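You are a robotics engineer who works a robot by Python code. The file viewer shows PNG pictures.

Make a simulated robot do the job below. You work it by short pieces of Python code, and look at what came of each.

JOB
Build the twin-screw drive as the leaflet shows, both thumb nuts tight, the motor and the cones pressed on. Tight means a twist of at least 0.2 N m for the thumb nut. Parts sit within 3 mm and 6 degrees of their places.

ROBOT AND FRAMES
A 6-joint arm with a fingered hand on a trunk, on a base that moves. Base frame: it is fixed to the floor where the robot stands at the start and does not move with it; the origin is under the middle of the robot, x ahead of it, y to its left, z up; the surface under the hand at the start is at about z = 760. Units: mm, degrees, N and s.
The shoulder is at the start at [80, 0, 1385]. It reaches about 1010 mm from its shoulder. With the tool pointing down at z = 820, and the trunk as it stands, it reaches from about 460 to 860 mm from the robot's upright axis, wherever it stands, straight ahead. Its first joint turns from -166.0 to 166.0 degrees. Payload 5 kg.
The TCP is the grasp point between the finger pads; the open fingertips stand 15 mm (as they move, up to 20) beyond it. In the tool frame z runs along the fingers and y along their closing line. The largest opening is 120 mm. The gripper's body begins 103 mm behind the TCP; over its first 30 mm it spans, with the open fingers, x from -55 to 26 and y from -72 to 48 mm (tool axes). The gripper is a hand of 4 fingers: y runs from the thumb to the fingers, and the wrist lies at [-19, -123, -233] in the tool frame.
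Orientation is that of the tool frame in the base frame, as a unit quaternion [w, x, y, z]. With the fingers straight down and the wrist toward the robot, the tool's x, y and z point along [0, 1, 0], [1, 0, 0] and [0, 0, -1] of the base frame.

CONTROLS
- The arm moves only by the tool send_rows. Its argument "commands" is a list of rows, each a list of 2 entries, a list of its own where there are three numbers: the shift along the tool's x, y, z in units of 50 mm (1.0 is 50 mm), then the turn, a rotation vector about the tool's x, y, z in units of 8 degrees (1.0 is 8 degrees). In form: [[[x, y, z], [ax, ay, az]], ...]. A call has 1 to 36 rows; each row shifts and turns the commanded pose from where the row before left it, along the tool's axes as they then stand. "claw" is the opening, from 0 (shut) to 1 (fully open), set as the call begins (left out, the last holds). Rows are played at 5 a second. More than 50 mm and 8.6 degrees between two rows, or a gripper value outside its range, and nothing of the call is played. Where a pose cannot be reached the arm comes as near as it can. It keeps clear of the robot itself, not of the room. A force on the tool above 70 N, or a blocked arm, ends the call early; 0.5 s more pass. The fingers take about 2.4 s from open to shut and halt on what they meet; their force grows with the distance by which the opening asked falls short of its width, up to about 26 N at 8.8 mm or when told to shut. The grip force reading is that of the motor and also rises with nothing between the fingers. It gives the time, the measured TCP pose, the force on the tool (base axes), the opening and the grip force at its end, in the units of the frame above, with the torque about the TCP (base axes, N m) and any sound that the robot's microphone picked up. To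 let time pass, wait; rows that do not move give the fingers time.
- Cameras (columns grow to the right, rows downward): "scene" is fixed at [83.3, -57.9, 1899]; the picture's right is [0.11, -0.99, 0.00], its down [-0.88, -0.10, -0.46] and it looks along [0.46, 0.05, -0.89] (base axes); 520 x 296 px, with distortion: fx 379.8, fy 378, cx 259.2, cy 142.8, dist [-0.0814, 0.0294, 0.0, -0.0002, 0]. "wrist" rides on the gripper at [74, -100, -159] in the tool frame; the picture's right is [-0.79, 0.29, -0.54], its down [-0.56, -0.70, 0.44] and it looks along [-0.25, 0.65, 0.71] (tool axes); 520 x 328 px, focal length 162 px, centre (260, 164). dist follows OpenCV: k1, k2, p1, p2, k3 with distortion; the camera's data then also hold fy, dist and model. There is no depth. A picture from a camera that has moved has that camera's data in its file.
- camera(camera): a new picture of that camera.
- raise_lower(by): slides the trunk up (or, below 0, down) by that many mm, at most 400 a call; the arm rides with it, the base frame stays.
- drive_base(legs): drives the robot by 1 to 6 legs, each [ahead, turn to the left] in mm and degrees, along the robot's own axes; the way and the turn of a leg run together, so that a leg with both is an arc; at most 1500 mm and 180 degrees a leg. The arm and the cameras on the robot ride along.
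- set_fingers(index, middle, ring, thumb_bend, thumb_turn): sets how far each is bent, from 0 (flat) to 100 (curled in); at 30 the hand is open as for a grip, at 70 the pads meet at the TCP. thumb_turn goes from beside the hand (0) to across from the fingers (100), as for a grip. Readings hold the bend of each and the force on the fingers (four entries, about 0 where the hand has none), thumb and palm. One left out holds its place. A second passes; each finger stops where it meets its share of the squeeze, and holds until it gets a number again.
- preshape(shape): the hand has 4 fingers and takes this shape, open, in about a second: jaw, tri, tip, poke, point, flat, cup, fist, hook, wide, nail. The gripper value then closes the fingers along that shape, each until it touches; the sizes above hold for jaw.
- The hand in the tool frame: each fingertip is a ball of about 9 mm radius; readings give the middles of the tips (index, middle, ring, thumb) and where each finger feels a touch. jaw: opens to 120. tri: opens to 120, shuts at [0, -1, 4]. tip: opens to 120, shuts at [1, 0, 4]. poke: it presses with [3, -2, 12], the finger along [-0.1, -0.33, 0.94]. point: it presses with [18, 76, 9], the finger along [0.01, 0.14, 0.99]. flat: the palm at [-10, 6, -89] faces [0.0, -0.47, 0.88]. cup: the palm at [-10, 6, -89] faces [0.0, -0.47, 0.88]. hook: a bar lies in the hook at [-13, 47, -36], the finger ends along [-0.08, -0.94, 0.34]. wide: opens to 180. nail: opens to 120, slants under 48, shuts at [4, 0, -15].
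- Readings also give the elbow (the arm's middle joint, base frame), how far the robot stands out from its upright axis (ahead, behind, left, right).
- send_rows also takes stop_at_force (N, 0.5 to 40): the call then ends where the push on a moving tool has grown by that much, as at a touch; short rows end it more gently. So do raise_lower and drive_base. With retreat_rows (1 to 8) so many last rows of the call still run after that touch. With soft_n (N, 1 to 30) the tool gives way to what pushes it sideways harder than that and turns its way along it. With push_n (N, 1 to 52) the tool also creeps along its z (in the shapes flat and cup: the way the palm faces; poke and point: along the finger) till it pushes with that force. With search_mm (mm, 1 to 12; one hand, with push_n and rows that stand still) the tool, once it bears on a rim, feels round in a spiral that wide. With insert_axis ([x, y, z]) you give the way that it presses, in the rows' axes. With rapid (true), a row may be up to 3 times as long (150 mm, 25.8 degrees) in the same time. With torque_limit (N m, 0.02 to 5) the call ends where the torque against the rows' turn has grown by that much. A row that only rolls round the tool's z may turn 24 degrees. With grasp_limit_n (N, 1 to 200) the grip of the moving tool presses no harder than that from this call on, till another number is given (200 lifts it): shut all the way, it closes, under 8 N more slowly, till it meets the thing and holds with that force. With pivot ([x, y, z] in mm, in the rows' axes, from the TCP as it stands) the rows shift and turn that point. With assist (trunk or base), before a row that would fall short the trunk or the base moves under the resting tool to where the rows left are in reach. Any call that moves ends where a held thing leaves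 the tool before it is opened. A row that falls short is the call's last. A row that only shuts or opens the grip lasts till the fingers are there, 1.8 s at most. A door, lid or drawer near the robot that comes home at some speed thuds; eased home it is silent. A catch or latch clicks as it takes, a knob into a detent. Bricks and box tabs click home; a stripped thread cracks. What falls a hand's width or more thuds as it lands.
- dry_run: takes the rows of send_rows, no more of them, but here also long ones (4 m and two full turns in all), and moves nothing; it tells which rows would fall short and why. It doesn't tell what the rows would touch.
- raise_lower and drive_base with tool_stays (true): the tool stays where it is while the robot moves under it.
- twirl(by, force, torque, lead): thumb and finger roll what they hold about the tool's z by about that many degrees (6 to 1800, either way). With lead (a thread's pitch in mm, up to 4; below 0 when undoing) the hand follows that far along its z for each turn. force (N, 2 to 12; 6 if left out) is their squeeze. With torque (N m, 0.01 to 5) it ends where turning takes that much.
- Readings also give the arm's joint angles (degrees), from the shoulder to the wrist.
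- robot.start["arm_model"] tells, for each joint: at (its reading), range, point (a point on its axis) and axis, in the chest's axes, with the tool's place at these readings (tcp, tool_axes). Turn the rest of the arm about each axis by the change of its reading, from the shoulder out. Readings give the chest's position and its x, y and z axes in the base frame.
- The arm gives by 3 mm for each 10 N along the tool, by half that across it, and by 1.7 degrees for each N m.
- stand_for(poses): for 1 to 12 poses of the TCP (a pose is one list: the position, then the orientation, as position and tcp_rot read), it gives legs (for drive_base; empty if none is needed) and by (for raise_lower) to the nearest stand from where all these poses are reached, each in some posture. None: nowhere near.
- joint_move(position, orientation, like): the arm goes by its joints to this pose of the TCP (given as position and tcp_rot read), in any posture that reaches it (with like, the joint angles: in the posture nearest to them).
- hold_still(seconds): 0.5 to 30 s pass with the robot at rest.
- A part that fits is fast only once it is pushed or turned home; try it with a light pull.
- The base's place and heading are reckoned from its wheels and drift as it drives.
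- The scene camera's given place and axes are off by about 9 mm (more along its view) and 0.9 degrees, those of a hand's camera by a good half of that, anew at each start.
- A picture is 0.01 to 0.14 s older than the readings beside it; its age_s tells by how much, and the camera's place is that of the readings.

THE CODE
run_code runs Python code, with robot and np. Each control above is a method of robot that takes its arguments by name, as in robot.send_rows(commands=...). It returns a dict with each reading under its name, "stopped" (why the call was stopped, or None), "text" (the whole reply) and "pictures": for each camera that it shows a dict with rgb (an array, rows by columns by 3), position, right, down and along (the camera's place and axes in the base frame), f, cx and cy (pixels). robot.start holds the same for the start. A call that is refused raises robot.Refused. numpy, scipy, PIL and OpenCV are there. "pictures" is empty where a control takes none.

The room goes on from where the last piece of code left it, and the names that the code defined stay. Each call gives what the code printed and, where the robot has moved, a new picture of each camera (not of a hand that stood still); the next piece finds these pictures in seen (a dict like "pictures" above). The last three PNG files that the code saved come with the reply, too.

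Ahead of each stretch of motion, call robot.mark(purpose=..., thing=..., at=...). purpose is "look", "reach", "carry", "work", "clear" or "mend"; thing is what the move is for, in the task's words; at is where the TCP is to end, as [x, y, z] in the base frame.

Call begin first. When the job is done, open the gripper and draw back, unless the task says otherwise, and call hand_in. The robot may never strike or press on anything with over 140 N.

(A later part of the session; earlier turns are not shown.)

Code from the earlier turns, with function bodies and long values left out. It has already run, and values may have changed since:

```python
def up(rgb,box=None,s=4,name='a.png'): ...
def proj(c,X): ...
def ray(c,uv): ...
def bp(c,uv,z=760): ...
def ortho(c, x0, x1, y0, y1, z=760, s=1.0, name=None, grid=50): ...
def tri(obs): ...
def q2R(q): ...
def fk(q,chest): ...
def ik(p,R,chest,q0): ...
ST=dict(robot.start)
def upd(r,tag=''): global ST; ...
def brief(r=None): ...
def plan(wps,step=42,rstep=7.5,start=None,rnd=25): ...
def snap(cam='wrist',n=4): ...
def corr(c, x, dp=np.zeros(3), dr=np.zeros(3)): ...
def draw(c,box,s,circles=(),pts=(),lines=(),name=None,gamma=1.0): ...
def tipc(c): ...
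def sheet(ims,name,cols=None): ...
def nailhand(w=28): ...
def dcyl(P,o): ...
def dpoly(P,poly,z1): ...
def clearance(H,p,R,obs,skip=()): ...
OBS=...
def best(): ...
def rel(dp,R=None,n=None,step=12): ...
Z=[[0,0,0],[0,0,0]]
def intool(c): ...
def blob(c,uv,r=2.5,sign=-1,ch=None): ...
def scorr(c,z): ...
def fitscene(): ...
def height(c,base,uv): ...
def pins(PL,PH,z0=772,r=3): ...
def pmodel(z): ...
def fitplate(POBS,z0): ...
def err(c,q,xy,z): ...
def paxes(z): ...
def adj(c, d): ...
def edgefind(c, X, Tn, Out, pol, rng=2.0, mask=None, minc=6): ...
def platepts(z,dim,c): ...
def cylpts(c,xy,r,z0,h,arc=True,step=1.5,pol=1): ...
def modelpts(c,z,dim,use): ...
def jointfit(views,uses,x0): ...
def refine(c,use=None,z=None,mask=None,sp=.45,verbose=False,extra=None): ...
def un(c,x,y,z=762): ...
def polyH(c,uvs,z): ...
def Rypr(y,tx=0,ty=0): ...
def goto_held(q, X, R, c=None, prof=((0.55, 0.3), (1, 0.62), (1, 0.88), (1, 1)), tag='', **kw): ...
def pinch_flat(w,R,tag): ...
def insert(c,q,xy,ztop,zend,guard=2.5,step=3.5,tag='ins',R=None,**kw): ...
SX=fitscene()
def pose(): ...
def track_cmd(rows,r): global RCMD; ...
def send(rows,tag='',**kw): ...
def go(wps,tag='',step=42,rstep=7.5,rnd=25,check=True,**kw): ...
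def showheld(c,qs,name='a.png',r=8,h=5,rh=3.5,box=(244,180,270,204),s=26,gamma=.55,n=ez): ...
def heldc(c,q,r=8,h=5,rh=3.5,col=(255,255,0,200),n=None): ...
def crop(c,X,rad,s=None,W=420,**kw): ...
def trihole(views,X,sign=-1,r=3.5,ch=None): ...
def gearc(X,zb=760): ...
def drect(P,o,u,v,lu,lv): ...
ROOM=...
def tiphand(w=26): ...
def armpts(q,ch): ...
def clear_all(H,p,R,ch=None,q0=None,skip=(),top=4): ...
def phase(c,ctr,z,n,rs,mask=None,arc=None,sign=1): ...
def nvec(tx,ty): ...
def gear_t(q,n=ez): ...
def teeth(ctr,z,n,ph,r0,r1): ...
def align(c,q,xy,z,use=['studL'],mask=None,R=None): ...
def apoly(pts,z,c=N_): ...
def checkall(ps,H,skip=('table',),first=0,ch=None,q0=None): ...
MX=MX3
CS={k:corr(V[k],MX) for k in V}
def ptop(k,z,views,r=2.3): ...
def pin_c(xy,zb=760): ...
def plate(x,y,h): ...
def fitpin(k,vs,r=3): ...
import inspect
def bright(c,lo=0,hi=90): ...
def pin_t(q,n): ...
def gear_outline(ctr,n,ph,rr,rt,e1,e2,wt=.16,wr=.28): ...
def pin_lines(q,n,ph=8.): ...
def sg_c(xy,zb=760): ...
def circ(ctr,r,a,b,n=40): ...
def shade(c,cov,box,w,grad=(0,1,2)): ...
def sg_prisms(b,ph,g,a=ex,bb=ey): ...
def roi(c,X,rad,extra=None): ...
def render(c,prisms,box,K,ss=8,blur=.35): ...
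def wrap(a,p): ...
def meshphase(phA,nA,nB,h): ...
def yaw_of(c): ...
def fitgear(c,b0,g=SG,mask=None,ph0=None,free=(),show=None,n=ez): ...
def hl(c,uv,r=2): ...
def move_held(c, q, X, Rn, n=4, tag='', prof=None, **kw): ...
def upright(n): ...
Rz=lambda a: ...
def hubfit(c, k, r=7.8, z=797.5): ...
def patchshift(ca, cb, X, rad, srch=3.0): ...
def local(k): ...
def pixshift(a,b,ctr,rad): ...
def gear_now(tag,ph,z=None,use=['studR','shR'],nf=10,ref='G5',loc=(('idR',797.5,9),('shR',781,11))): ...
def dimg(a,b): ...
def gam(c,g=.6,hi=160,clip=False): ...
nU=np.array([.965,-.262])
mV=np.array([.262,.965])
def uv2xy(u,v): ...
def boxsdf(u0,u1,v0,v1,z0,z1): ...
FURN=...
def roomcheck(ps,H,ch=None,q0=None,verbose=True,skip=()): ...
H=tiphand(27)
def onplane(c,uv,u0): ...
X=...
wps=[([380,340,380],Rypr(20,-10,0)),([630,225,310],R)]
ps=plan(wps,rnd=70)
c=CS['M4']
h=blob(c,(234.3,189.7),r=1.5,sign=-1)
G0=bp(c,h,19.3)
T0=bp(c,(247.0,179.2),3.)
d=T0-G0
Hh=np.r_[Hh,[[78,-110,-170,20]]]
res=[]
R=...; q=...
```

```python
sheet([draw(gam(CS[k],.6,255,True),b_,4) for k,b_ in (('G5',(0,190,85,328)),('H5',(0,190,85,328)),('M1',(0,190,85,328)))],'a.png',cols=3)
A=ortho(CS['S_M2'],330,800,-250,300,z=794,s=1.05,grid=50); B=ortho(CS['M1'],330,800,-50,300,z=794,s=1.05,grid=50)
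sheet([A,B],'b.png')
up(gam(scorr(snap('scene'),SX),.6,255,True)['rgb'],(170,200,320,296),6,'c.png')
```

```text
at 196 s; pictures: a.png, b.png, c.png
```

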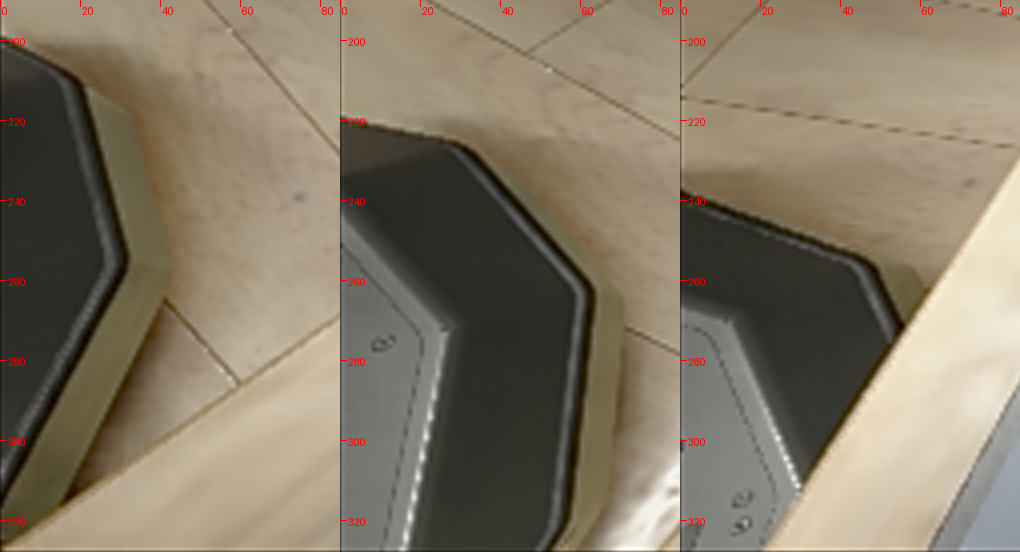

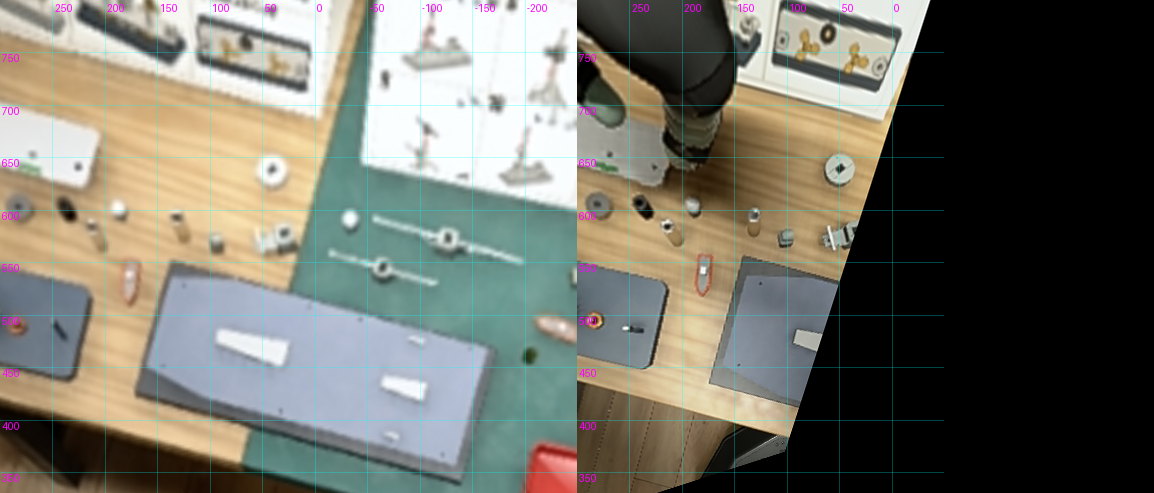

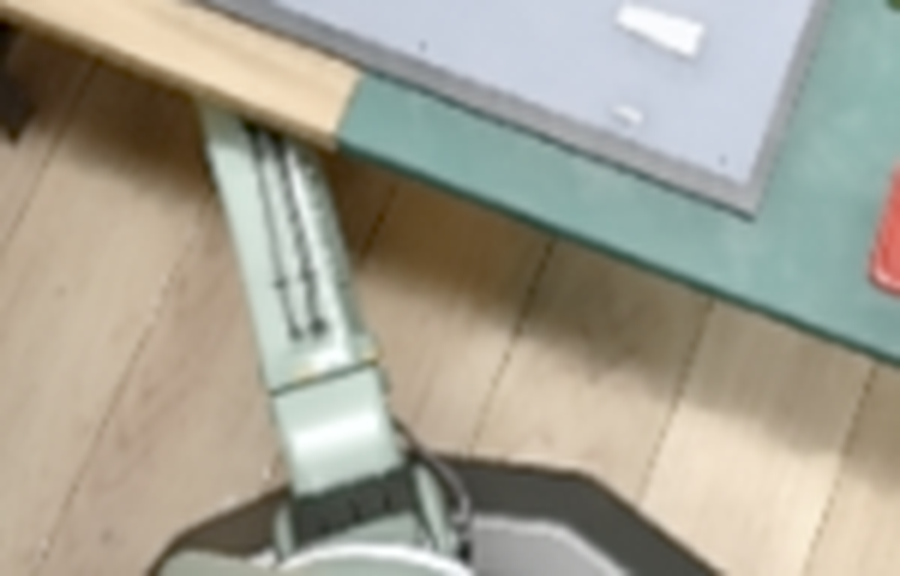

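```python
print('rim',tri([(CS['G5'],(31.5,254.5)),(CS['H5'],(63,263)),(CS['M1'],(48,255))]))
print('top',tri([(CS['H5'],(28,271)),(CS['M1'],(14,268))]))
sc=scorr(snap('scene'),SX)
for z in (150,200,250): print(z,bp(sc,(170+583/6,200+473/6),z).round(),bp(sc,(170+560/6,200+523/6),z).round(),bp(CS['H5'],(28,271),z).round())
def fkb(q,base,zc):
    # arm with the base at (x,y,heading)
    Rb=Rz(base[2]); p,R,pts=fk(q,np.zeros(3)); o=np.array([base[0],base[1],zc]); return Rb@p+o,Rb@R,pts@Rb.T+o
def basecheck(ps,H,base,zc,q0,skip=('base',),verbose=True):
    Rb=Rz(base[2]); o=np.array([base[0],base[1],zc]); q=q0; out=[]; we=0; m6=0
    for p,R in ps:
        q,e=ik(Rb.T@(np.array(p,float)-o),Rb.T@R,np.zeros(3),q); A=armpts(q,np.zeros(3)); A=np.r_[A,[[80,0,z_,65] for z_ in (50,100,150,200,250)]]; A[:,:3]=A[:,:3]@Rb.T+o
        S=np.r_[np.c_[H[:,:3]@R.T+p,H[:,3]],A]
        out.append(min((round(float((f(S[:,:3])-S[:,3]).min())),k) for k,f in FURN.items() if k not in skip)); we=max(we,e); m6=max(m6,abs(q[5]))
    el=fkb(q,base,zc)[2][3]
    if verbose: print('ik',round(we,1),'j6',round(m6),' '.join('%s:%d'%(k,v) for v,k in out),np.round(q),'elbow',el.round(),'r',round(np.hypot(*(el[:2]-o[:2]))))
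    return q
Gm=G0+d/np.linalg.norm(d)*3.5; print(Gm)
for turn,ahead in ((25,190),(30,200),(30,215),(35,225),(40,240),(45,270)):
    base=(ahead*np.cos(np.radians(turn)),ahead*np.sin(np.radians(turn)),turn); print(turn,ahead,'leg',round(np.linalg.norm(np.array(base[:2])-uv2xy(385,543))),end=' ')
    basecheck([(Gm+[0,0,4],Rypr(78,0,0))],tiphand(55),base,722,[10,30,0,40,40,-40,-80],skip=('base','floor'))
```

```text
rim (array([212.16584425, 209.94283279, 178.43498017]), [array([0.4, 1. ]), array([ 0.86, -1.  ]), array([-1.56,  0.67])])
top (array([182.90911301, 178.89242255, 271.86953035]), [array([ 1.67, -0.34]), array([-1.61,  0.73])])
150 [292. -76. 150.] [255. -63. 150.] [144. 176. 150.]
200 [285. -75. 200.] [249. -63. 200.] [159. 177. 200.]
250 [279. -75. 250.] [244. -62. 250.] [174. 177. 250.]
[822.21659258 210.60760369  18.66296249]
25 190 leg 484 ik 0.0 j6 68 top:35 [ 28.  36.   0.  34.  40. -68. -96.] elbow [512. 101. 413.] r 341
30 200 leg 469 ik 0.0 j6 69 apron:41 [ 35.  37.   0.  31.  40. -69. -99.] elbow [517. 114. 420.] r 344
30 215 leg 455 ik 0.0 j6 72 top:36 [ 36.  33.   0.  38.  39. -72. -97.] elbow [508. 120. 402.] r 322
35 225 leg 442 ik 0.0 j6 71 top:44 [  44.   36.    0.   33.   39.  -71. -101.] elbow [517. 133. 415.] r 332
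40 240 leg 426 ik 0.0 j6 70 apron:40 [  52.   40.    0.   25.   40.  -70. -106.] elbow [531. 146. 436.] r 347
45 270 leg 398 ik 1.0 j6 67 apron:27 [  61.   46.    0.   12.   41.  -67. -113.] elbow [556. 160. 468.] r 366
at 196 s; pictures: none, as the robot has not moved
```

```python
FURN['base']=lambda P:np.minimum(np.maximum(np.hypot(P[:,0],P[:,1])-265,P[:,2]-275),np.maximum(np.hypot(P[:,0],P[:,1])-320,P[:,2]-185))
R=Rypr(78,0,0); hov=np.array([Gm[0]-12,Gm[1],85.]); pre=hov-205*np.array([np.cos(np.radians(30)),.5,0])+[0,0,186]; print(pre)
wps=[(pre,R)]; ps=plan(wps); q,_,_=roomcheck(ps,tiphand(55))
q=basecheck([(pre,R)],tiphand(55),(0,0,30),910,q); q=basecheck([(pre-[0,0,186],R)],tiphand(55),(0,0,30),724,q); basecheck([(hov,R)],tiphand(55),(177.5,102.5,30),724,q)
robot.mark(purpose='mend',thing='shaft gear',at=[float(Gm[0]),float(Gm[1]),23])
r=go(wps,'pre',claw=55/120)
r=upd(robot.drive_base(legs=[[0,30]],tool_stays=True),'turn'); brief(r); print(r['robot x, y, heading'],r['joint angles'],r['chest position'],r['elbow'],r['trunk travel left (down, up)'])
```

```text
[632.6813848  108.10760369 271.        ]
ik 0.0 j6 82 apron:100 apron:102 apron:104 apron:107 apron:109 apron:108 apron:104 apron:98 top:83 top:71 top:65 [  2.  25.   0.  62.  37. -82. -83.]
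ik 0.0 j6 83 top:69 [ 36.  28.   0.  58.  37. -83. -88.] elbow [292.  18. 568.] r 292
ik 0.0 j6 83 floor:72 [ 36.  28.   0.  58.  37. -83. -88.] elbow [292.  18. 382.] r 292
ik 0.0 j6 83 top:47 [ 36.  28.   0.  58.  37. -83. -88.] elbow [469. 120. 382.] r 292
t 198.4 p [631.9 110.  272.6] ypr [77.9 -0.1 -0.1] F [-0.2, -0.4, 0.2] M [0.0, -0.03, -0.03] w 53.1 gf 0.1 stop None
t 203.5 p [633.3 103.6 271.3] ypr [77.7 -0.  -0.3] F [1.0, -0.6, 1.1] M [0.0, 0.0, 0.0] w 53.1 gf 0.1 stop None
[0.5, -0.0, 29.5] [35.7, 27.5, 0.0, 58.6, 37.0, -82.9, -87.7] [1.2, -0.3, 910.6] [294.9, 17.3, 566.6] [-190.0, 650.0]
at 204 s; pictures: scene, wrist
```

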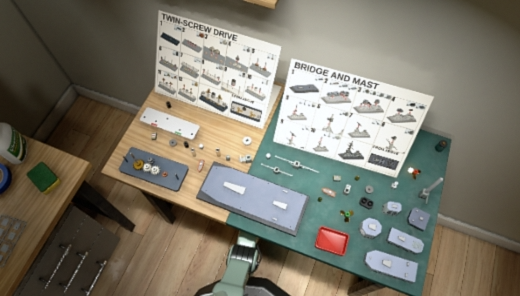

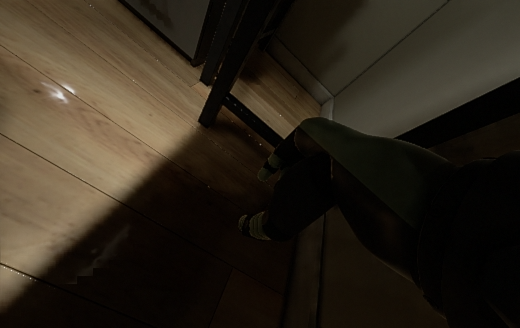

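```python
r=upd(robot.raise_lower(by=-184),'lower'); brief(r); print(r['chest position'],r['elbow'])
if not r['stopped']:
    r=upd(robot.drive_base(legs=[[205,0]]),'ahead'); brief(r); print(r['robot x, y, heading'],r['joint angles'],r['chest position'],r['elbow'])
RCMD=q2R(ST['tcp_rot'])
c=corr(snap(n=24),MX); CS['M5']=c
up(gam(c,.5,160,True)['rgb'],(0,0,520,328),2.4,'a.png')
crop(gam(c,.6,60,True),[845,206,15],60,W=900,circles=[(G0,19.5,d),(G0,3,d),(T0,3,d)],name='b.png')
```

```text
t 206.3 p [633.1 102.5  87.2] ypr [77.7 -0.  -0.3] F [0.4, -0.3, 0.1] M [0.0, -0.01, -0.01] w 53.1 gf 0.1 stop None
[0.1, -1.0, 726.3] [292.2, 14.5, 382.1]
t 208.0 p [812.7 205.6  88.8] ypr [77.7  0.1 -0.2] F [-0.3, -0.8, 0.0] M [0.03, -0.02, 0.0] w 53.1 gf 0.0 stop None
[178.9, 100.0, 29.6] [35.6, 27.5, 0.0, 58.5, 37.0, -82.9, -87.7] [179.3, 101.5, 727.0] [469.5, 119.0, 382.5]
at 208 s; pictures: scene, wrist, a.png, b.png
```

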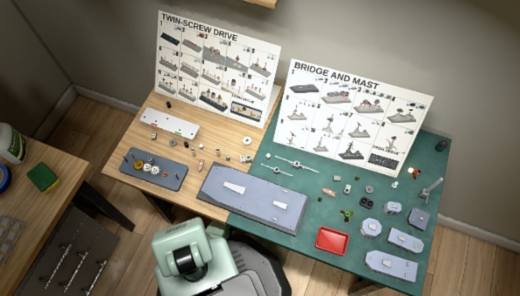

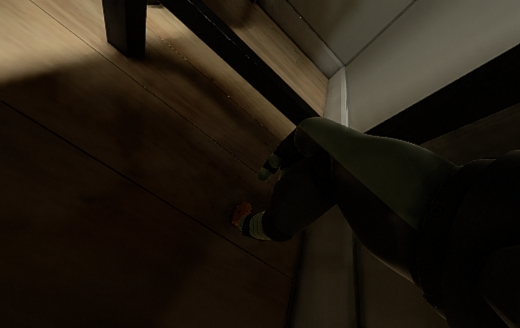

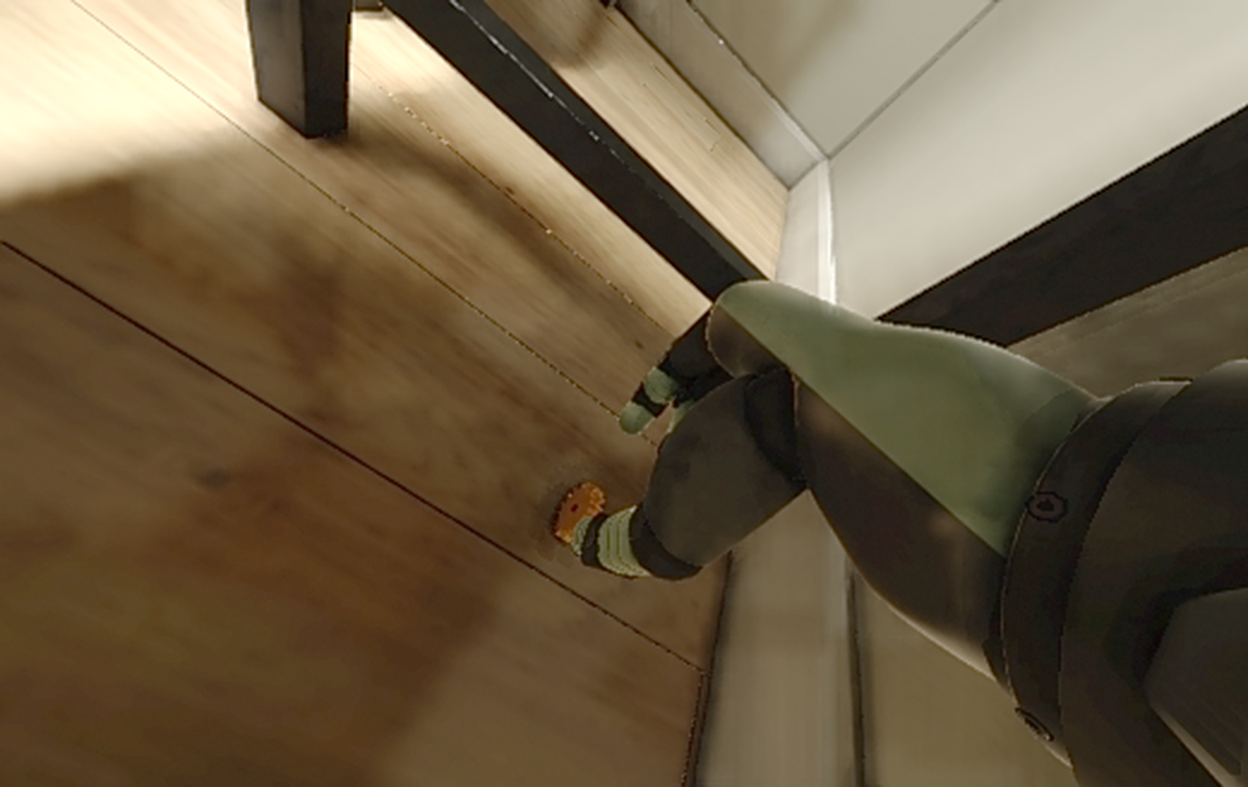

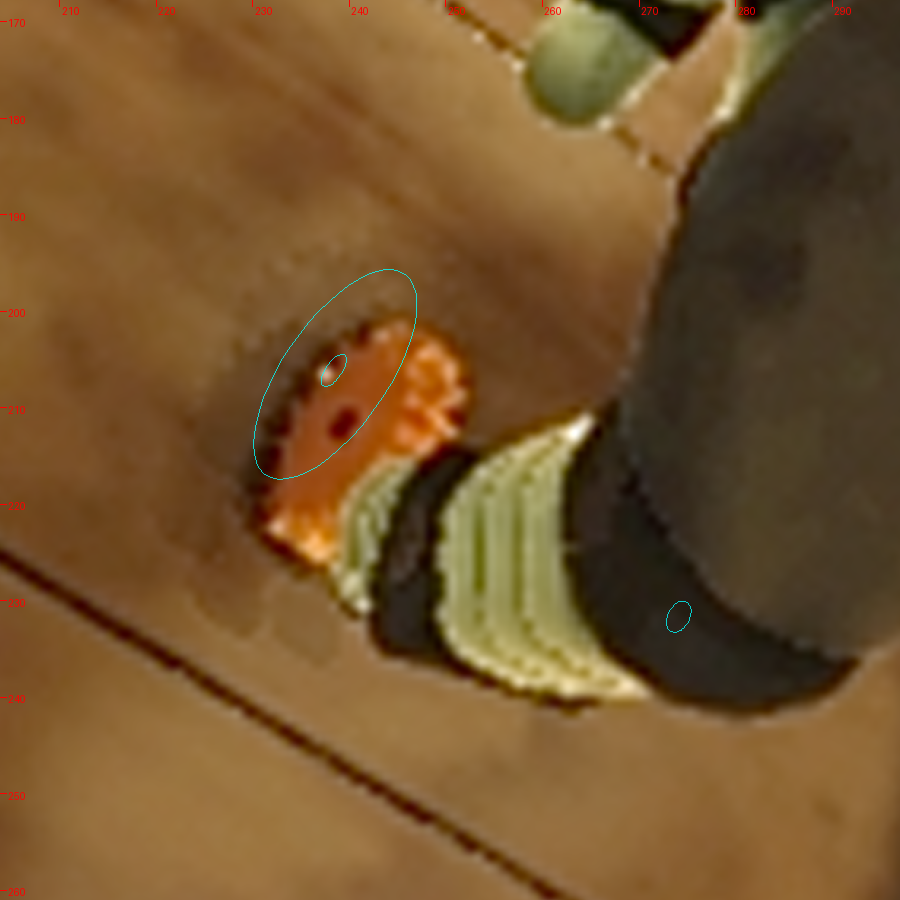

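```python
print(ST['fingertips'],ST['bend'])
h=blob(c,(239.5,211.5),r=2.5,sign=-1); G1_=bp(c,h,19.3); print(h,G1_)
dn=d/np.linalg.norm(d)
def rimc(G): return [(G,19.5,dn),(G,3.4,dn),(G+7*dn,19.5,dn,(255,255,0,200)),(G,15.6,dn,(0,255,0,200))]
crop(gam(c,.6,70,True),G1_,26,W=700,circles=rimc(G1_),name='a.png')
PT4=np.array([1.2,-.8,4.])
R=Rypr(78,0,0)
r=goto_held(PT4,G1_+3.5*dn+[-1,0,22],R,c,stop_at_force=4)
c=corr(snap(n=24),MX); CS['M6']=c; print(c['tcp'],ST['fingertips'])
crop(gam(c,.6,70,True),G1_,40,W=900,circles=rimc(G1_)+tipc(c),name='b.png')
```

```text
[[-0.2, 35.8, 5.1], [-10.7, -4.5, -54.2], [-32.7, -9.1, -65.7], [-0.4, -38.1, 3.4]] [51.0, 93.0, 95.0, 53.0, 100.0]
[239.40653011 211.72141243] [822.37237955 203.14605778  19.3       ]
t 210.3 p [826.3 202.3  44.7] ypr [78.4 -0.  -0.1] F [-0.5, -1.6, 0.5] M [-0.03, 0.01, -0.02] w 53.1 gf 0.0 stop None
[826.49046969 203.12860685  44.95398644] [[-0.2, 35.8, 5.1], [-10.7, -4.5, -54.2], [-32.7, -9.1, -65.7], [-0.4, -38.1, 3.4]]
at 210 s; pictures: scene, wrist, a.png, b.png
```

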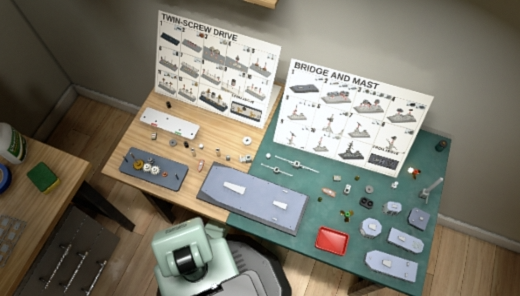

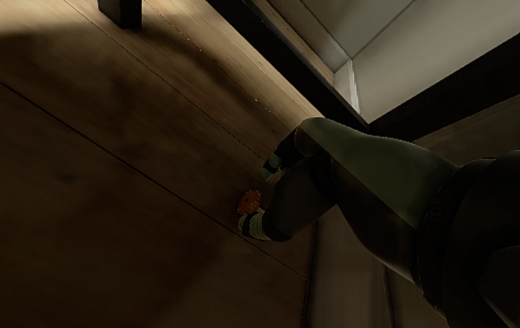

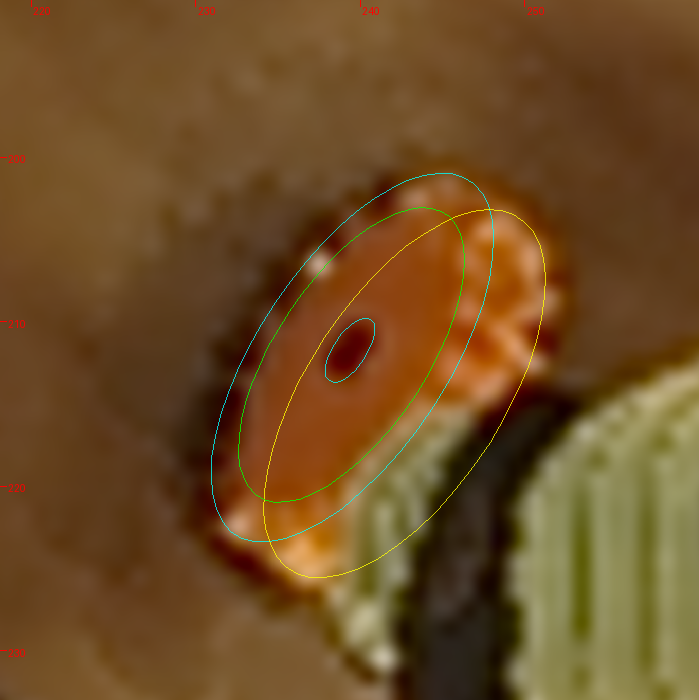

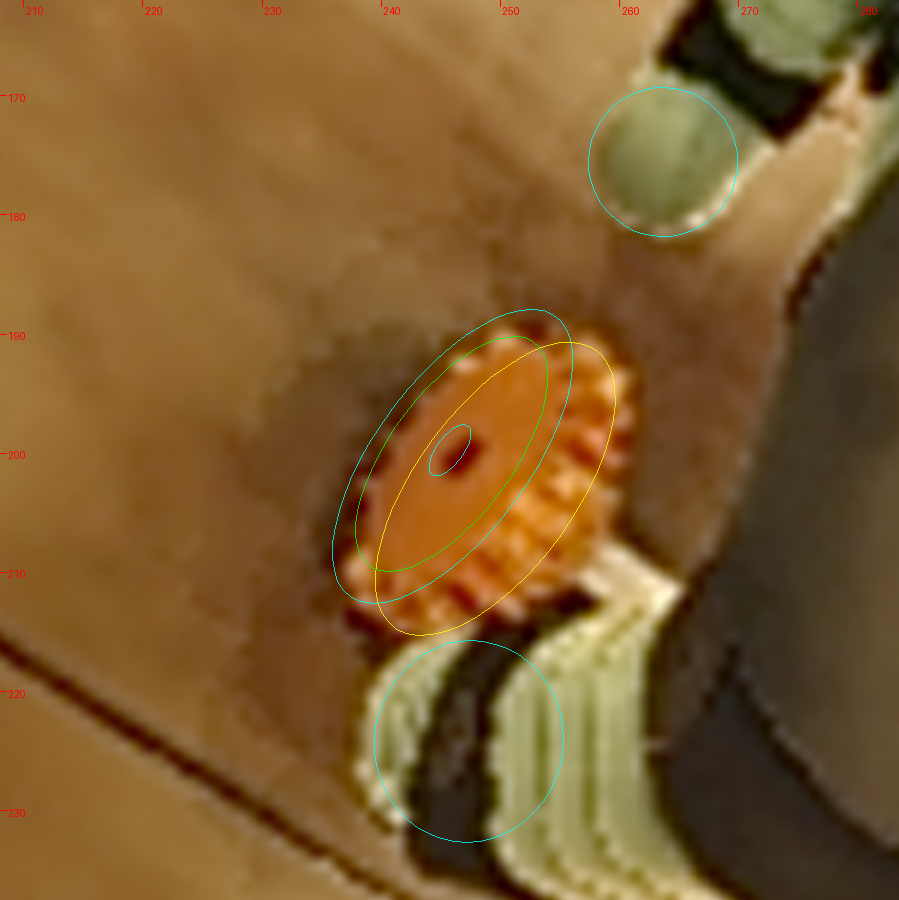

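```python
h2=blob(c,(246.6,200.3),r=2.5,sign=-1); G2_=bp(c,h2,19.3); print(h2,G2_,tri([(CS['M5'],h),(c,h2)]))
PT4=np.array([.4,-1.,4.3])
r=goto_held(PT4,G2_+4*dn+[-.5,0,0],R,c,stop_at_force=4)
c=corr(snap(n=24),MX); CS['M7']=c; print(c['tcp'],ST['fingertips'])
u=proj(c,G2_); h3=blob(c,u,r=2.5,sign=-1); G3_=bp(c,h3,19.3); print(h3,G3_,'mid-plane centre in tool',c['Rt'].T@(G3_+4*dn-c['tcp']))
def rimc(G): return [(G,19.5,dn),(G,3.4,dn),(G+8*dn,19.5,dn,(255,255,0,200)),(G,15.6,dn,(0,255,0,200)),(G+25*dn,3,dn)]
crop(gam(c,.6,70,True),G3_,40,W=900,circles=rimc(G3_)+tipc(c),name='b.png')
```

```text
[246.7825633  200.33045135] [824.0002936  202.82354088  19.3       ] (array([823.27439885, 203.054426  ,  19.10080053]), [array([0.41, 0.24]), array([-0.53, -0.29])])
t 211.7 p [826.8 202.5  24. ] ypr [78.4 -0.  -0.1] F [-1.2, 0.7, 0.1] M [-0.02, 0.01, -0.02] w 53.1 gf 0.1 stop None
[827.43823647 203.05428188  23.6604847 ] [[-0.2, 35.8, 5.1], [-10.7, -4.5, -54.2], [-32.7, -9.1, -65.7], [-0.4, -38.1, 3.4]]
[253.44279749 194.14145878] [822.55381035 204.0930914   19.3       ] mid-plane centre in tool [1.07254206 0.01217944 5.08574633]
at 212 s; pictures: scene, wrist, b.png
```

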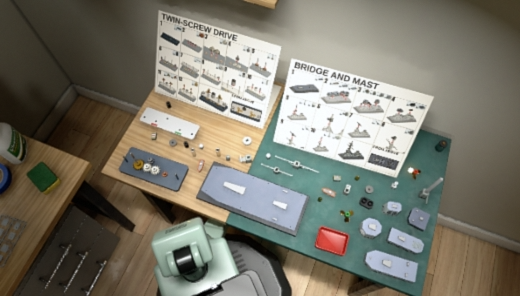

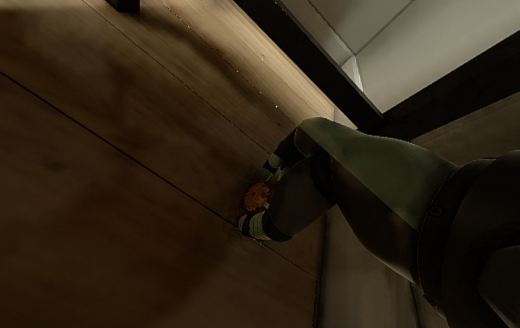

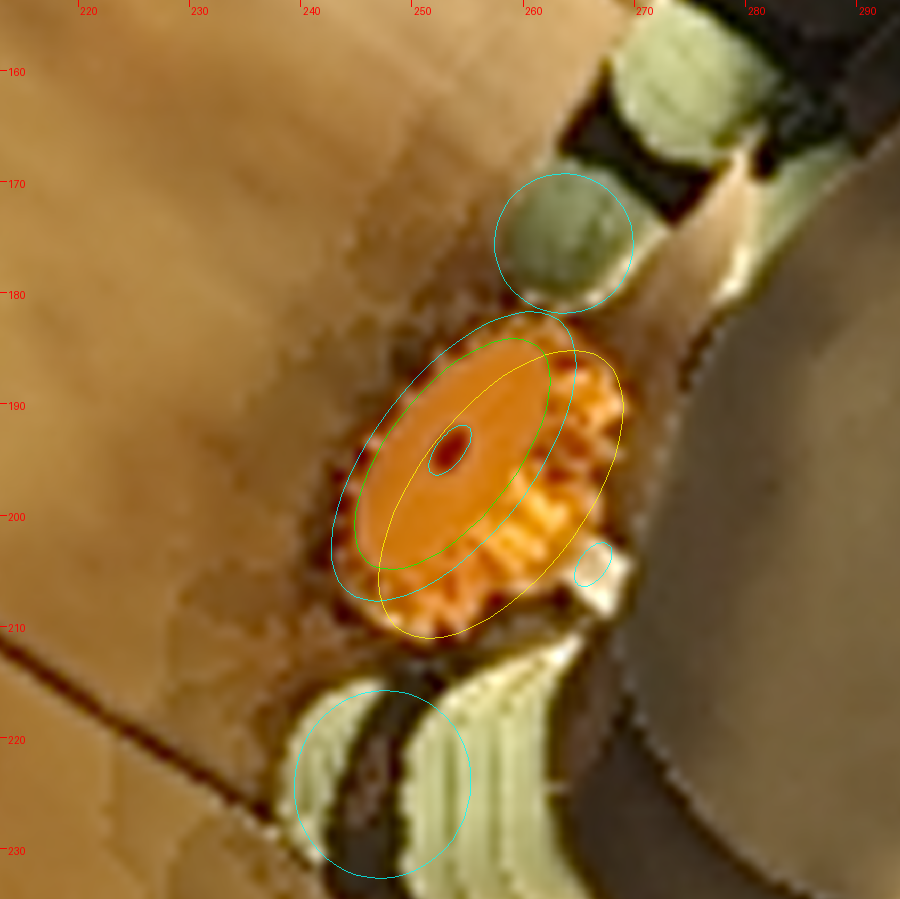

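```python
r=send([[[.6/50,1./50,1.3/50],[0,0,0]]]+[Z]*6,'grip rim',claw=0,grasp_limit_n=14)
print(r['fingertips'],r.get('touch'),r['finger forces'])
c=corr(snap(n=24),MX); CS['M8']=c
u=proj(c,G3_); h4=blob(c,u,r=2.5,sign=-1); G4_=bp(c,h4,19.3); print(h4,G4_,'mid-plane centre in tool',c['Rt'].T@(G4_+4*dn-c['tcp']))
crop(gam(c,.6,70,True),G4_,40,W=900,circles=rimc(G4_)+tipc(c),name='b.png')
```

```text
t 213.5 p [826.9 202.7  20. ] ypr [78.4 -0.  -0.1] F [0.7, -0.6, 0.4] M [0.04, 0.0, 0.01] w 34.3 gf 13.4 stop None
[[0.1, 25.7, 3.4], [-11.5, -5.3, -62.2], [-33.4, -8.5, -72.3], [0.4, -26.2, 3.0]] [[-0.3, 19.0, 3.0], None, None, [-0.2, -18.6, 1.4]] [13.0, 0.1, 0.0, 0.0, 12.5, 0.0]
[256.32817576 192.06208783] [824.70183166 206.68504687  19.3       ] mid-plane centre in tool [-0.2857376   2.78916348  1.66928019]
at 213 s; pictures: scene, wrist, b.png
```

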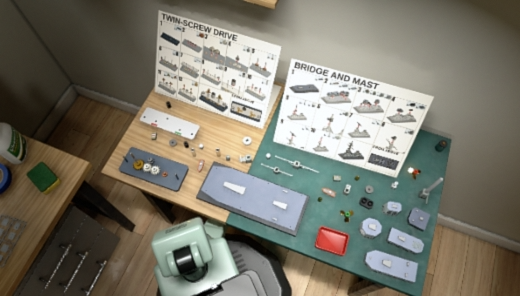

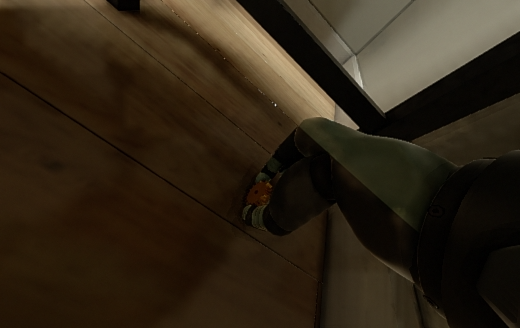

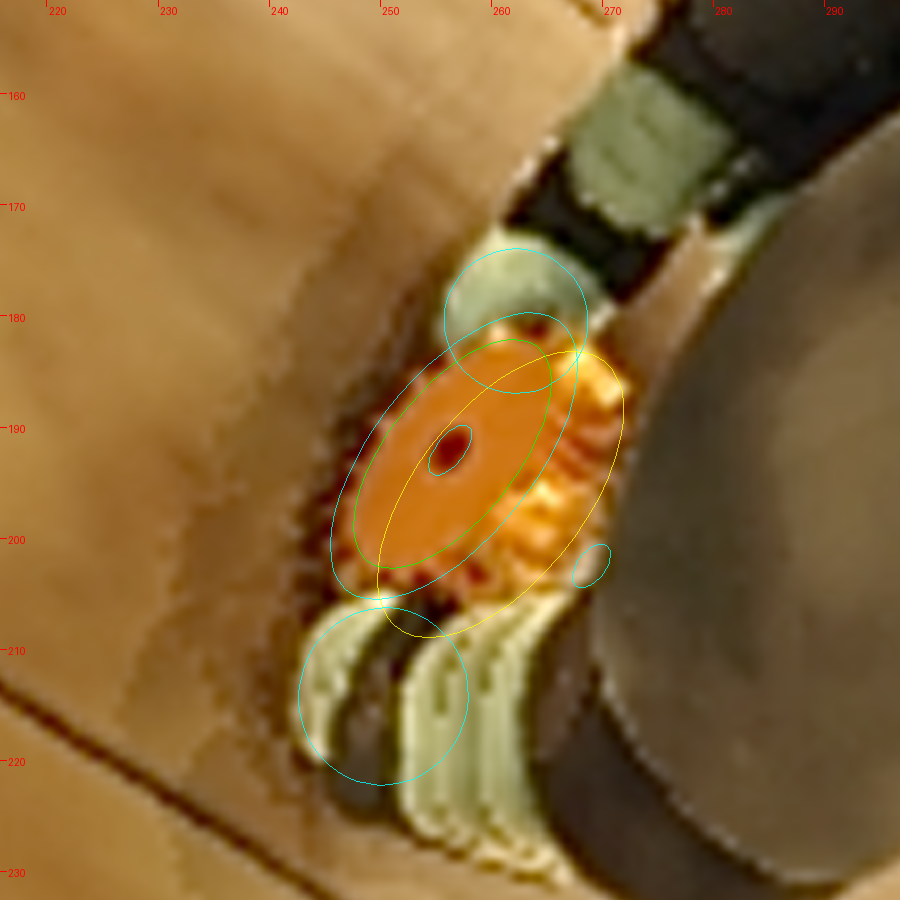

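```python
robot.mark(purpose='mend',thing='shaft gear',at=[815,200,70])
r=send(rel([-4,0,18],n=3)+[Z]*3,'lift'); print(r['fingertips'],r.get('touch'),r['finger forces'])
c=corr(snap(n=16),MX); CS['M9']=c
h5_=blob(c,h4,r=2.5,sign=-1); print(h4,h5_)
sheet([draw(gam(CS[k],.6,70,True),(235,168,283,222),10.5) for k in('M8','M9')],'a.png')
```

```text
t 214.8 p [822.2 202.3  39.4] ypr [78.4 -0.  -0.1] F [0.8, 0.5, -1.0] M [0.01, -0.01, 0.03] w 34.2 gf 14.1 stop None
[[0.1, 25.7, 3.4], [-11.5, -2.6, -69.1], [-34.2, -5.1, -78.1], [0.4, -26.2, 3.0]] [[0.1, 19.5, 3.3], None, None, [0.0, -18.0, 1.8]] [13.4, 0.1, 0.0, 0.0, 12.9, 0.0]
[256.32817576 192.06208783] [257.14395126 192.61034697]
at 215 s; pictures: scene, wrist, a.png
```

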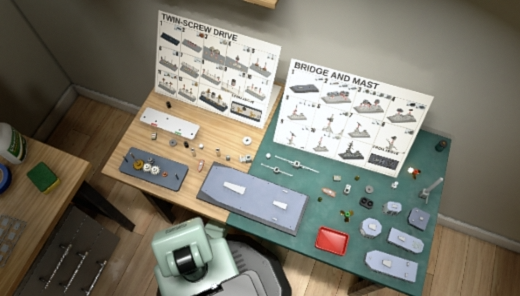

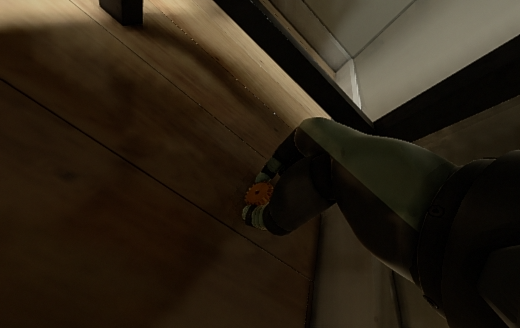

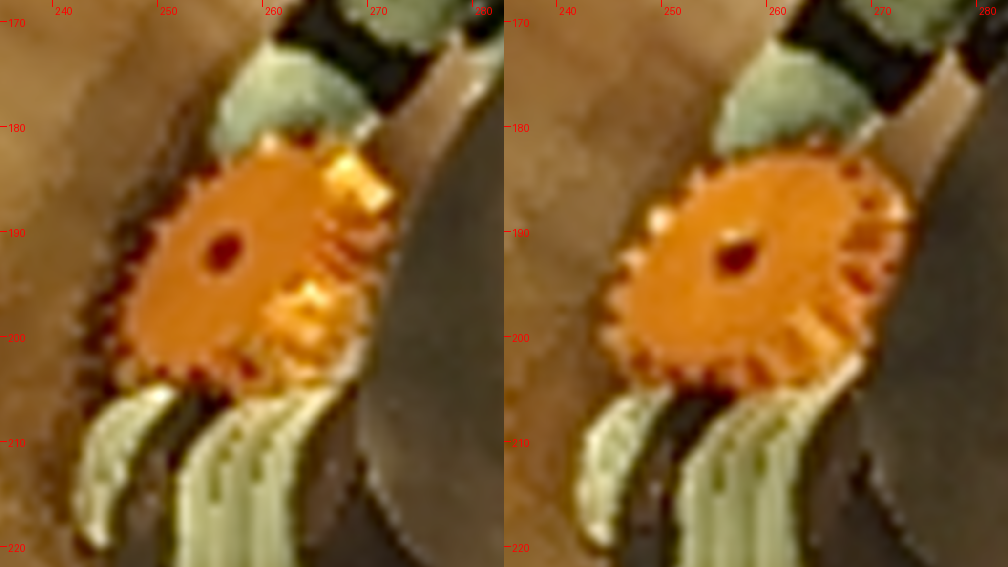

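```python
r=send(rel([0,0,66],n=8),'lift'); print(r['fingertips'],r.get('touch'),r['finger forces'])
c=corr(snap(n=8),MX); CS['M10']=c
r=upd(robot.hold_still(seconds=2.5)); brief(r); print(r['fingertips'],r.get('touch'),r['finger forces'],r['mean force'])
c=corr(snap(n=8),MX); CS['M11']=c
sheet([draw(gam(CS[k],.6,70,True),(215,165,285,235),7.4) for k in('M10','M11')],'a.png')
print(pixshift(CS['M10'],CS['M11'],(256,193),8))
```

```text
t 216.9 p [821.7 203.2 107.2] ypr [78.4 -0.  -0.1] F [-0.2, -0.5, -0.9] M [0.0, -0.01, 0.02] w 34.2 gf 14.3 stop None
[[0.1, 25.7, 3.4], [-11.5, -2.6, -69.1], [-34.2, -5.1, -78.1], [0.4, -26.2, 3.0]] [[-0.2, 20.3, 2.5], None, None, [-0.1, -18.2, 2.4]] [13.4, 0.0, 0.0, 0.0, 12.9, 0.1]
t 219.4 p [821.8 203.1 107.2] ypr [78.4 -0.  -0.1] F [-0.8, -0.2, -0.7] M [0.0, 0.02, 0.02] w 34.2 gf 13.9 stop None
[[0.1, 25.7, 3.4], [-11.5, -2.6, -69.1], [-34.2, -5.1, -78.1], [0.4, -26.2, 3.0]] [[0.5, 20.1, 3.5], None, None, [-0.6, -18.5, 2.5]] [13.3, 0.0, 0.0, 0.1, 12.9, 0.1] [0.09, 0.08, -0.86]
[-0.1   0.09]
at 219 s; pictures: scene, wrist, a.png
```

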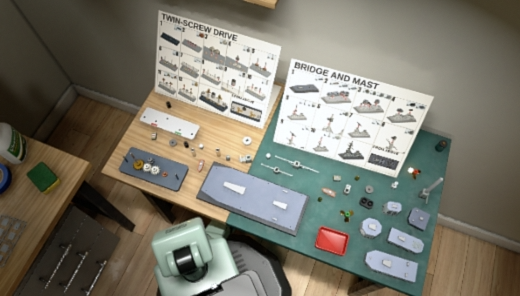

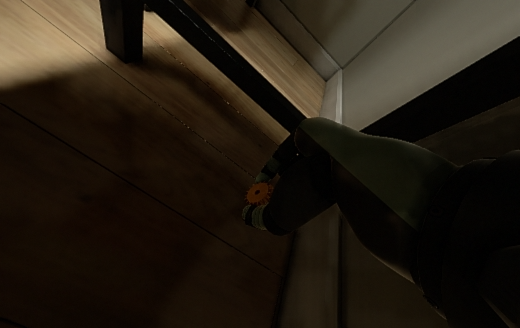

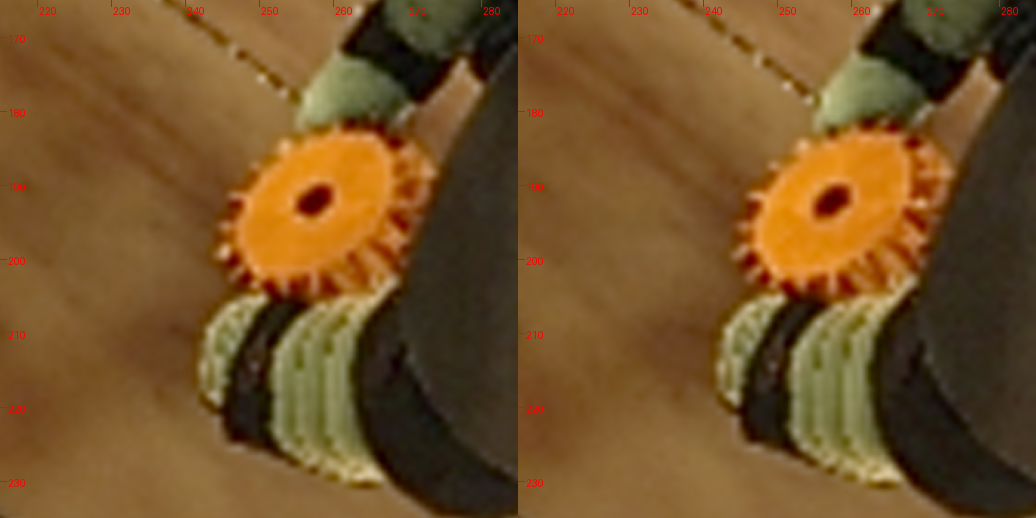

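```python
def fitdisc(c,q0,al0,r=15.6,show=None):
    # underside disc of the held gear in the tool frame; al = angle of the shaft from -z toward -x
    ct=intool(c); I=np.asarray(c['rgb'],float); g=I[...,0]
    def model(x):
        dd=np.array([-np.sin(np.radians(x[3])),np.sin(np.radians(x[4])),-np.cos(np.radians(x[3]))]); dd/=np.linalg.norm(dd); return np.array(x[:3]),dd
    return ct,model
ct=intool(gam(CS['M11'],.6,70,True)); ims=[]
hh=blob(CS['M11'],(257.3,192),r=2.5,sign=-1); ry=ray(ct,hh); qH=ct['position']+ry*(0.8-ct['position'][1])/ry[1]; print(hh,qH)
for al in (105,115,125,135):
    dd=np.array([-np.sin(np.radians(al)),0,-np.cos(np.radians(al))])
    ims.append(draw(ct,(238,173,280,212),12,[(qH,15.6,dd,(0,255,0,200)),(qH,19.5,dd),(qH+8*dd,19.5,dd,(255,255,0,200))]))
sheet(ims,'a.png',cols=2)
Hg=np.r_[tiphand(36),[[-80*np.sin(np.radians(118))*t,0,80*.47*t,5] for t in (.3,.6,1.05)]]
q=ST['joint angles']
for yaw in (60,78,95):
    basecheck([([300,440,480],Rypr(yaw,-12,0))],Hg,(0,0,30),910,[-45,5,0,120,0,-90,0],skip=())
```

```text
[257.59028423 192.13539235] [ 3.89162729  0.8        -3.56653357]
ik 0.0 j6 80 top:134 [-26.  -5.   0. 133.   3. -80.  -3.] elbow [ 71.  43. 501.] r 83
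ik 0.0 j6 84 top:83 [-17.  -2.   0. 130.  23. -84. -24.] elbow [ 86.  58. 502.] r 104
ik 0.0 j6 93 top:39 [-11.   3.   0. 125.  37. -93. -40.] elbow [114.  80. 506.] r 140
at 219 s; pictures: a.png
```

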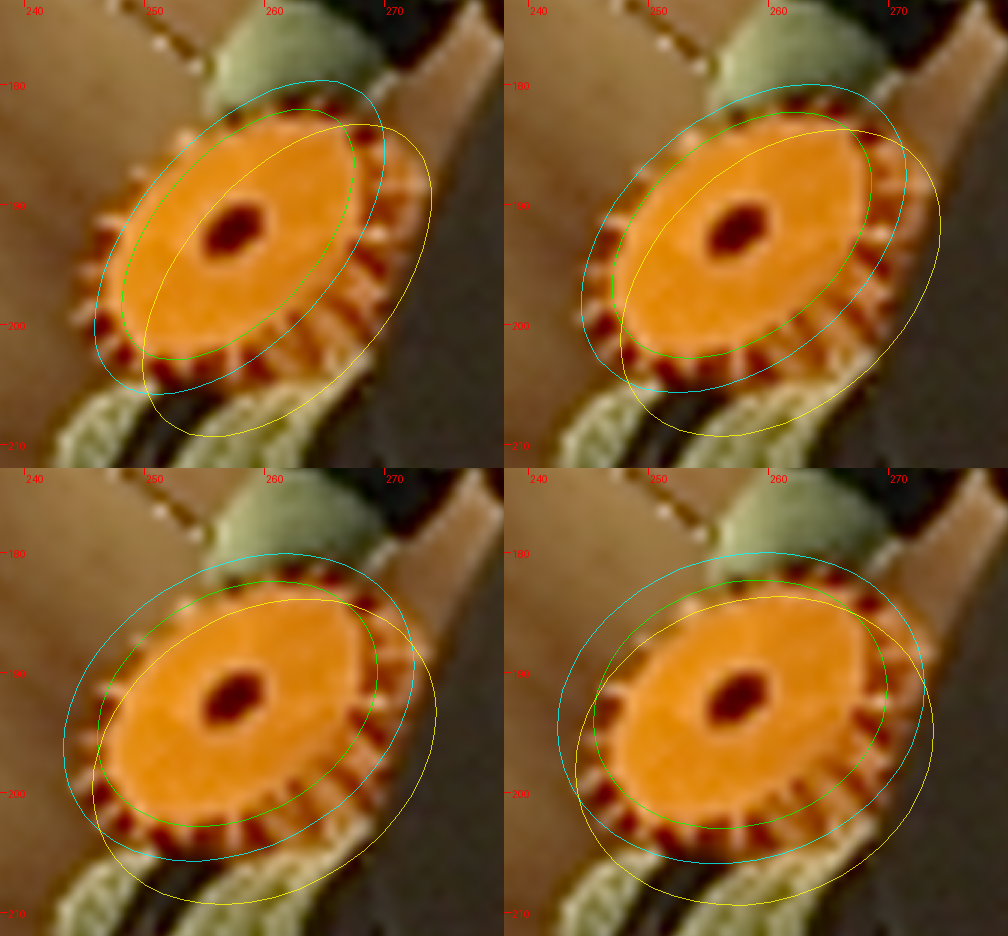

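```python
def gripok(r,tag=''):
    c=corr(snap(n=3),MX); u=blob(c,hh,r=2.5,sign=-1); print(tag,r['grip_width'],r['finger forces'],r.get('touch'),'hole',u.round(2)); return c
robot.mark(purpose='mend',thing='shaft gear',at=[644,100,291])
r=upd(robot.drive_base(legs=[[-205,0]]),'back'); brief(r); print(r['robot x, y, heading']); gripok(r)
if not r['stopped'] and r['finger forces'][0]>10:
    r=upd(robot.raise_lower(by=184),'raise'); brief(r); print(r['chest position'],r['joint angles']); c=gripok(r)
RCMD=q2R(ST['tcp_rot']); CS['M12']=c
sheet([draw(gam(CS[k],.6,70,True),(235,168,283,222),10.5) for k in('M11','M12')],'a.png')
base=ST['robot x, y, heading']; p0,R0=pose()
wps=[([450,270,350],Rypr(62,-5,0)),([330,410,400],Rypr(52,-10,0)),([300,440,470],Rypr(50,-12,0))]
ps=plan(wps,step=32,rnd=60); q=basecheck(ps,Hg,base,ST['chest position'][2],ST['joint angles'],skip=())
for dz in (50,100,150,200,250,300,350,400): basecheck([(ps[-1][0]+[0,0,dz],ps[-1][1])],Hg,base,ST['chest position'][2]+dz,q,skip=())
```

```text
t 221.1 p [639.2  97.5 105.3] ypr [78.4 -0.  -0.1] F [0.3, -0.5, -0.7] M [0.01, 0.05, 0.02] w 34.2 gf 14.1 stop None
[-7.0, 0.8, 29.5]
 34.2 [13.3, 0.0, 0.0, 0.0, 12.9, 0.0] [[0.3, 19.8, 3.0], None, None, [0.3, -18.1, 1.9]] hole [257.72 192.07]
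t 223.9 p [639.2  99.7 289. ] ypr [78.4 -0.  -0.1] F [0.5, 0.6, -1.3] M [0.01, -0.02, 0.0] w 34.2 gf 13.9 stop None
[-3.8, -2.8, 910.4] [35.8, 29.0, 0.0, 59.0, 36.9, -84.9, -87.0]
 34.2 [13.3, 0.1, 0.0, 0.0, 12.9, 0.0] [[0.6, 19.3, 2.8], None, None, [-0.6, -17.4, 2.4]] hole [257.79 192.19]
ik 0.0 j6 87 apron:70 apron:85 apron:89 apron:82 apron:76 apron:70 apron:64 apron:58 apron:58 apron:66 apron:81 legFL:100 legFL:105 legFL:116 legFL:129 legFL:138 legFL:145 legFL:149 [-31.  -6.   0. 132.  -8. -78.   9.] elbow [ 62.  39. 501.] r 79
ik 0.0 j6 78 side:141 [-31.  -6.   0. 132.  -8. -78.   9.] elbow [ 62.  39. 551.] r 79
ik 0.0 j6 78 top:114 [-31.  -6.   0. 132.  -8. -78.   9.] elbow [ 62.  39. 601.] r 79
ik 0.0 j6 78 top:99 [-31.  -6.   0. 132.  -8. -78.   9.] elbow [ 62.  39. 651.] r 79
ik 0.0 j6 78 top:99 [-31.  -6.   0. 132.  -8. -78.   9.] elbow [ 62.  39. 701.] r 79
ik 0.0 j6 78 top:92 [-31.  -6.   0. 132.  -8. -78.   9.] elbow [ 62.  39. 751.] r 79
ik 0.0 j6 78 top:81 [-31.  -6.   0. 132.  -8. -78.   9.] elbow [ 62.  39. 801.] r 79
ik 0.0 j6 78 top:84 [-31.  -6.   0. 132.  -8. -78.   9.] elbow [ 62.  39. 851.] r 79
ik 0.0 j6 78 top:107 [-31.  -6.   0. 132.  -8. -78.   9.] elbow [ 62.  39. 901.] r 79
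at 224 s; pictures: scene, wrist, a.png
```

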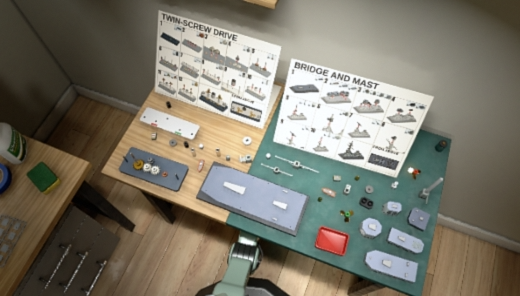

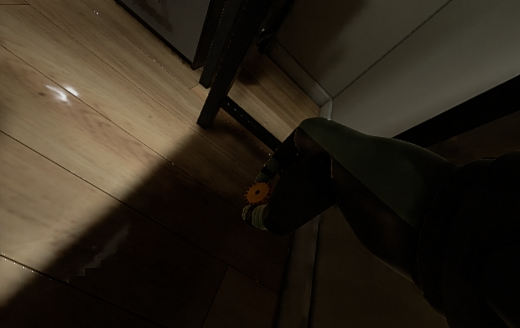

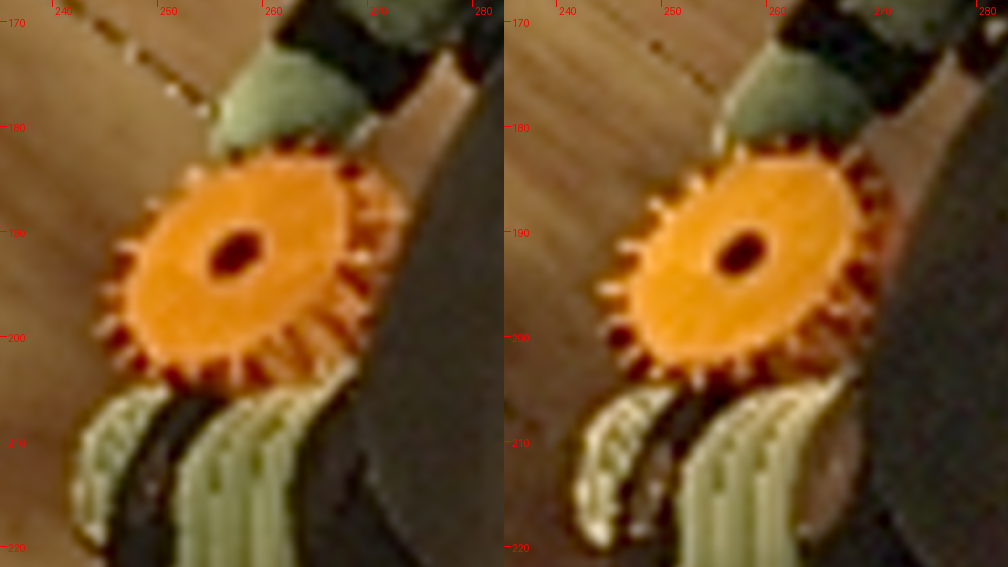

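```python
robot.mark(purpose='mend',thing='shaft gear',at=[300,440,870])
r=go(wps,'to gap',step=32,rnd=60); gripok(r)
if not r['stopped'] and r['finger forces'][0]>10:
    r=upd(robot.raise_lower(by=400),'raise'); brief(r); print(r['chest position'],r['joint angles'],r['robot x, y, heading']); c=gripok(r)
CS['M13']=c
draw(gam(c,.7,200,True),(235,168,283,222),10.5,name='a.png')
```

```text
t 227.9 p [299.8 438.1 471.3] ypr [ 49.9 -12.   -0.1] F [0.1, 0.4, -0.8] M [0.01, 0.0, 0.05] w 33.9 gf 14.5 stop None
 33.9 [13.4, 0.0, 0.0, 0.1, 13.1, 0.1] [[-0.5, 20.6, 3.7], None, None, [0.0, -18.2, 2.8]] hole [258.98 192.24]
t 233.2 p [300.6 439.4 868.6] ypr [ 49.9 -12.   -0. ] F [-0.1, 0.3, -0.1] M [0.01, 0.01, 0.05] w 33.8 gf 14.2 stop None
[-2.7, -2.7, 1311.4] [-32.1, -5.4, 0.0, 131.7, -9.0, -78.2, 9.6] [-6.8, 0.9, 29.5]
 33.8 [13.3, 0.1, 0.0, 0.0, 13.1, 0.0] [[0.0, 19.8, 3.9], None, None, [0.2, -18.2, 3.1]] hole [258.23 192.76]
at 233 s; pictures: scene, wrist, a.png
```

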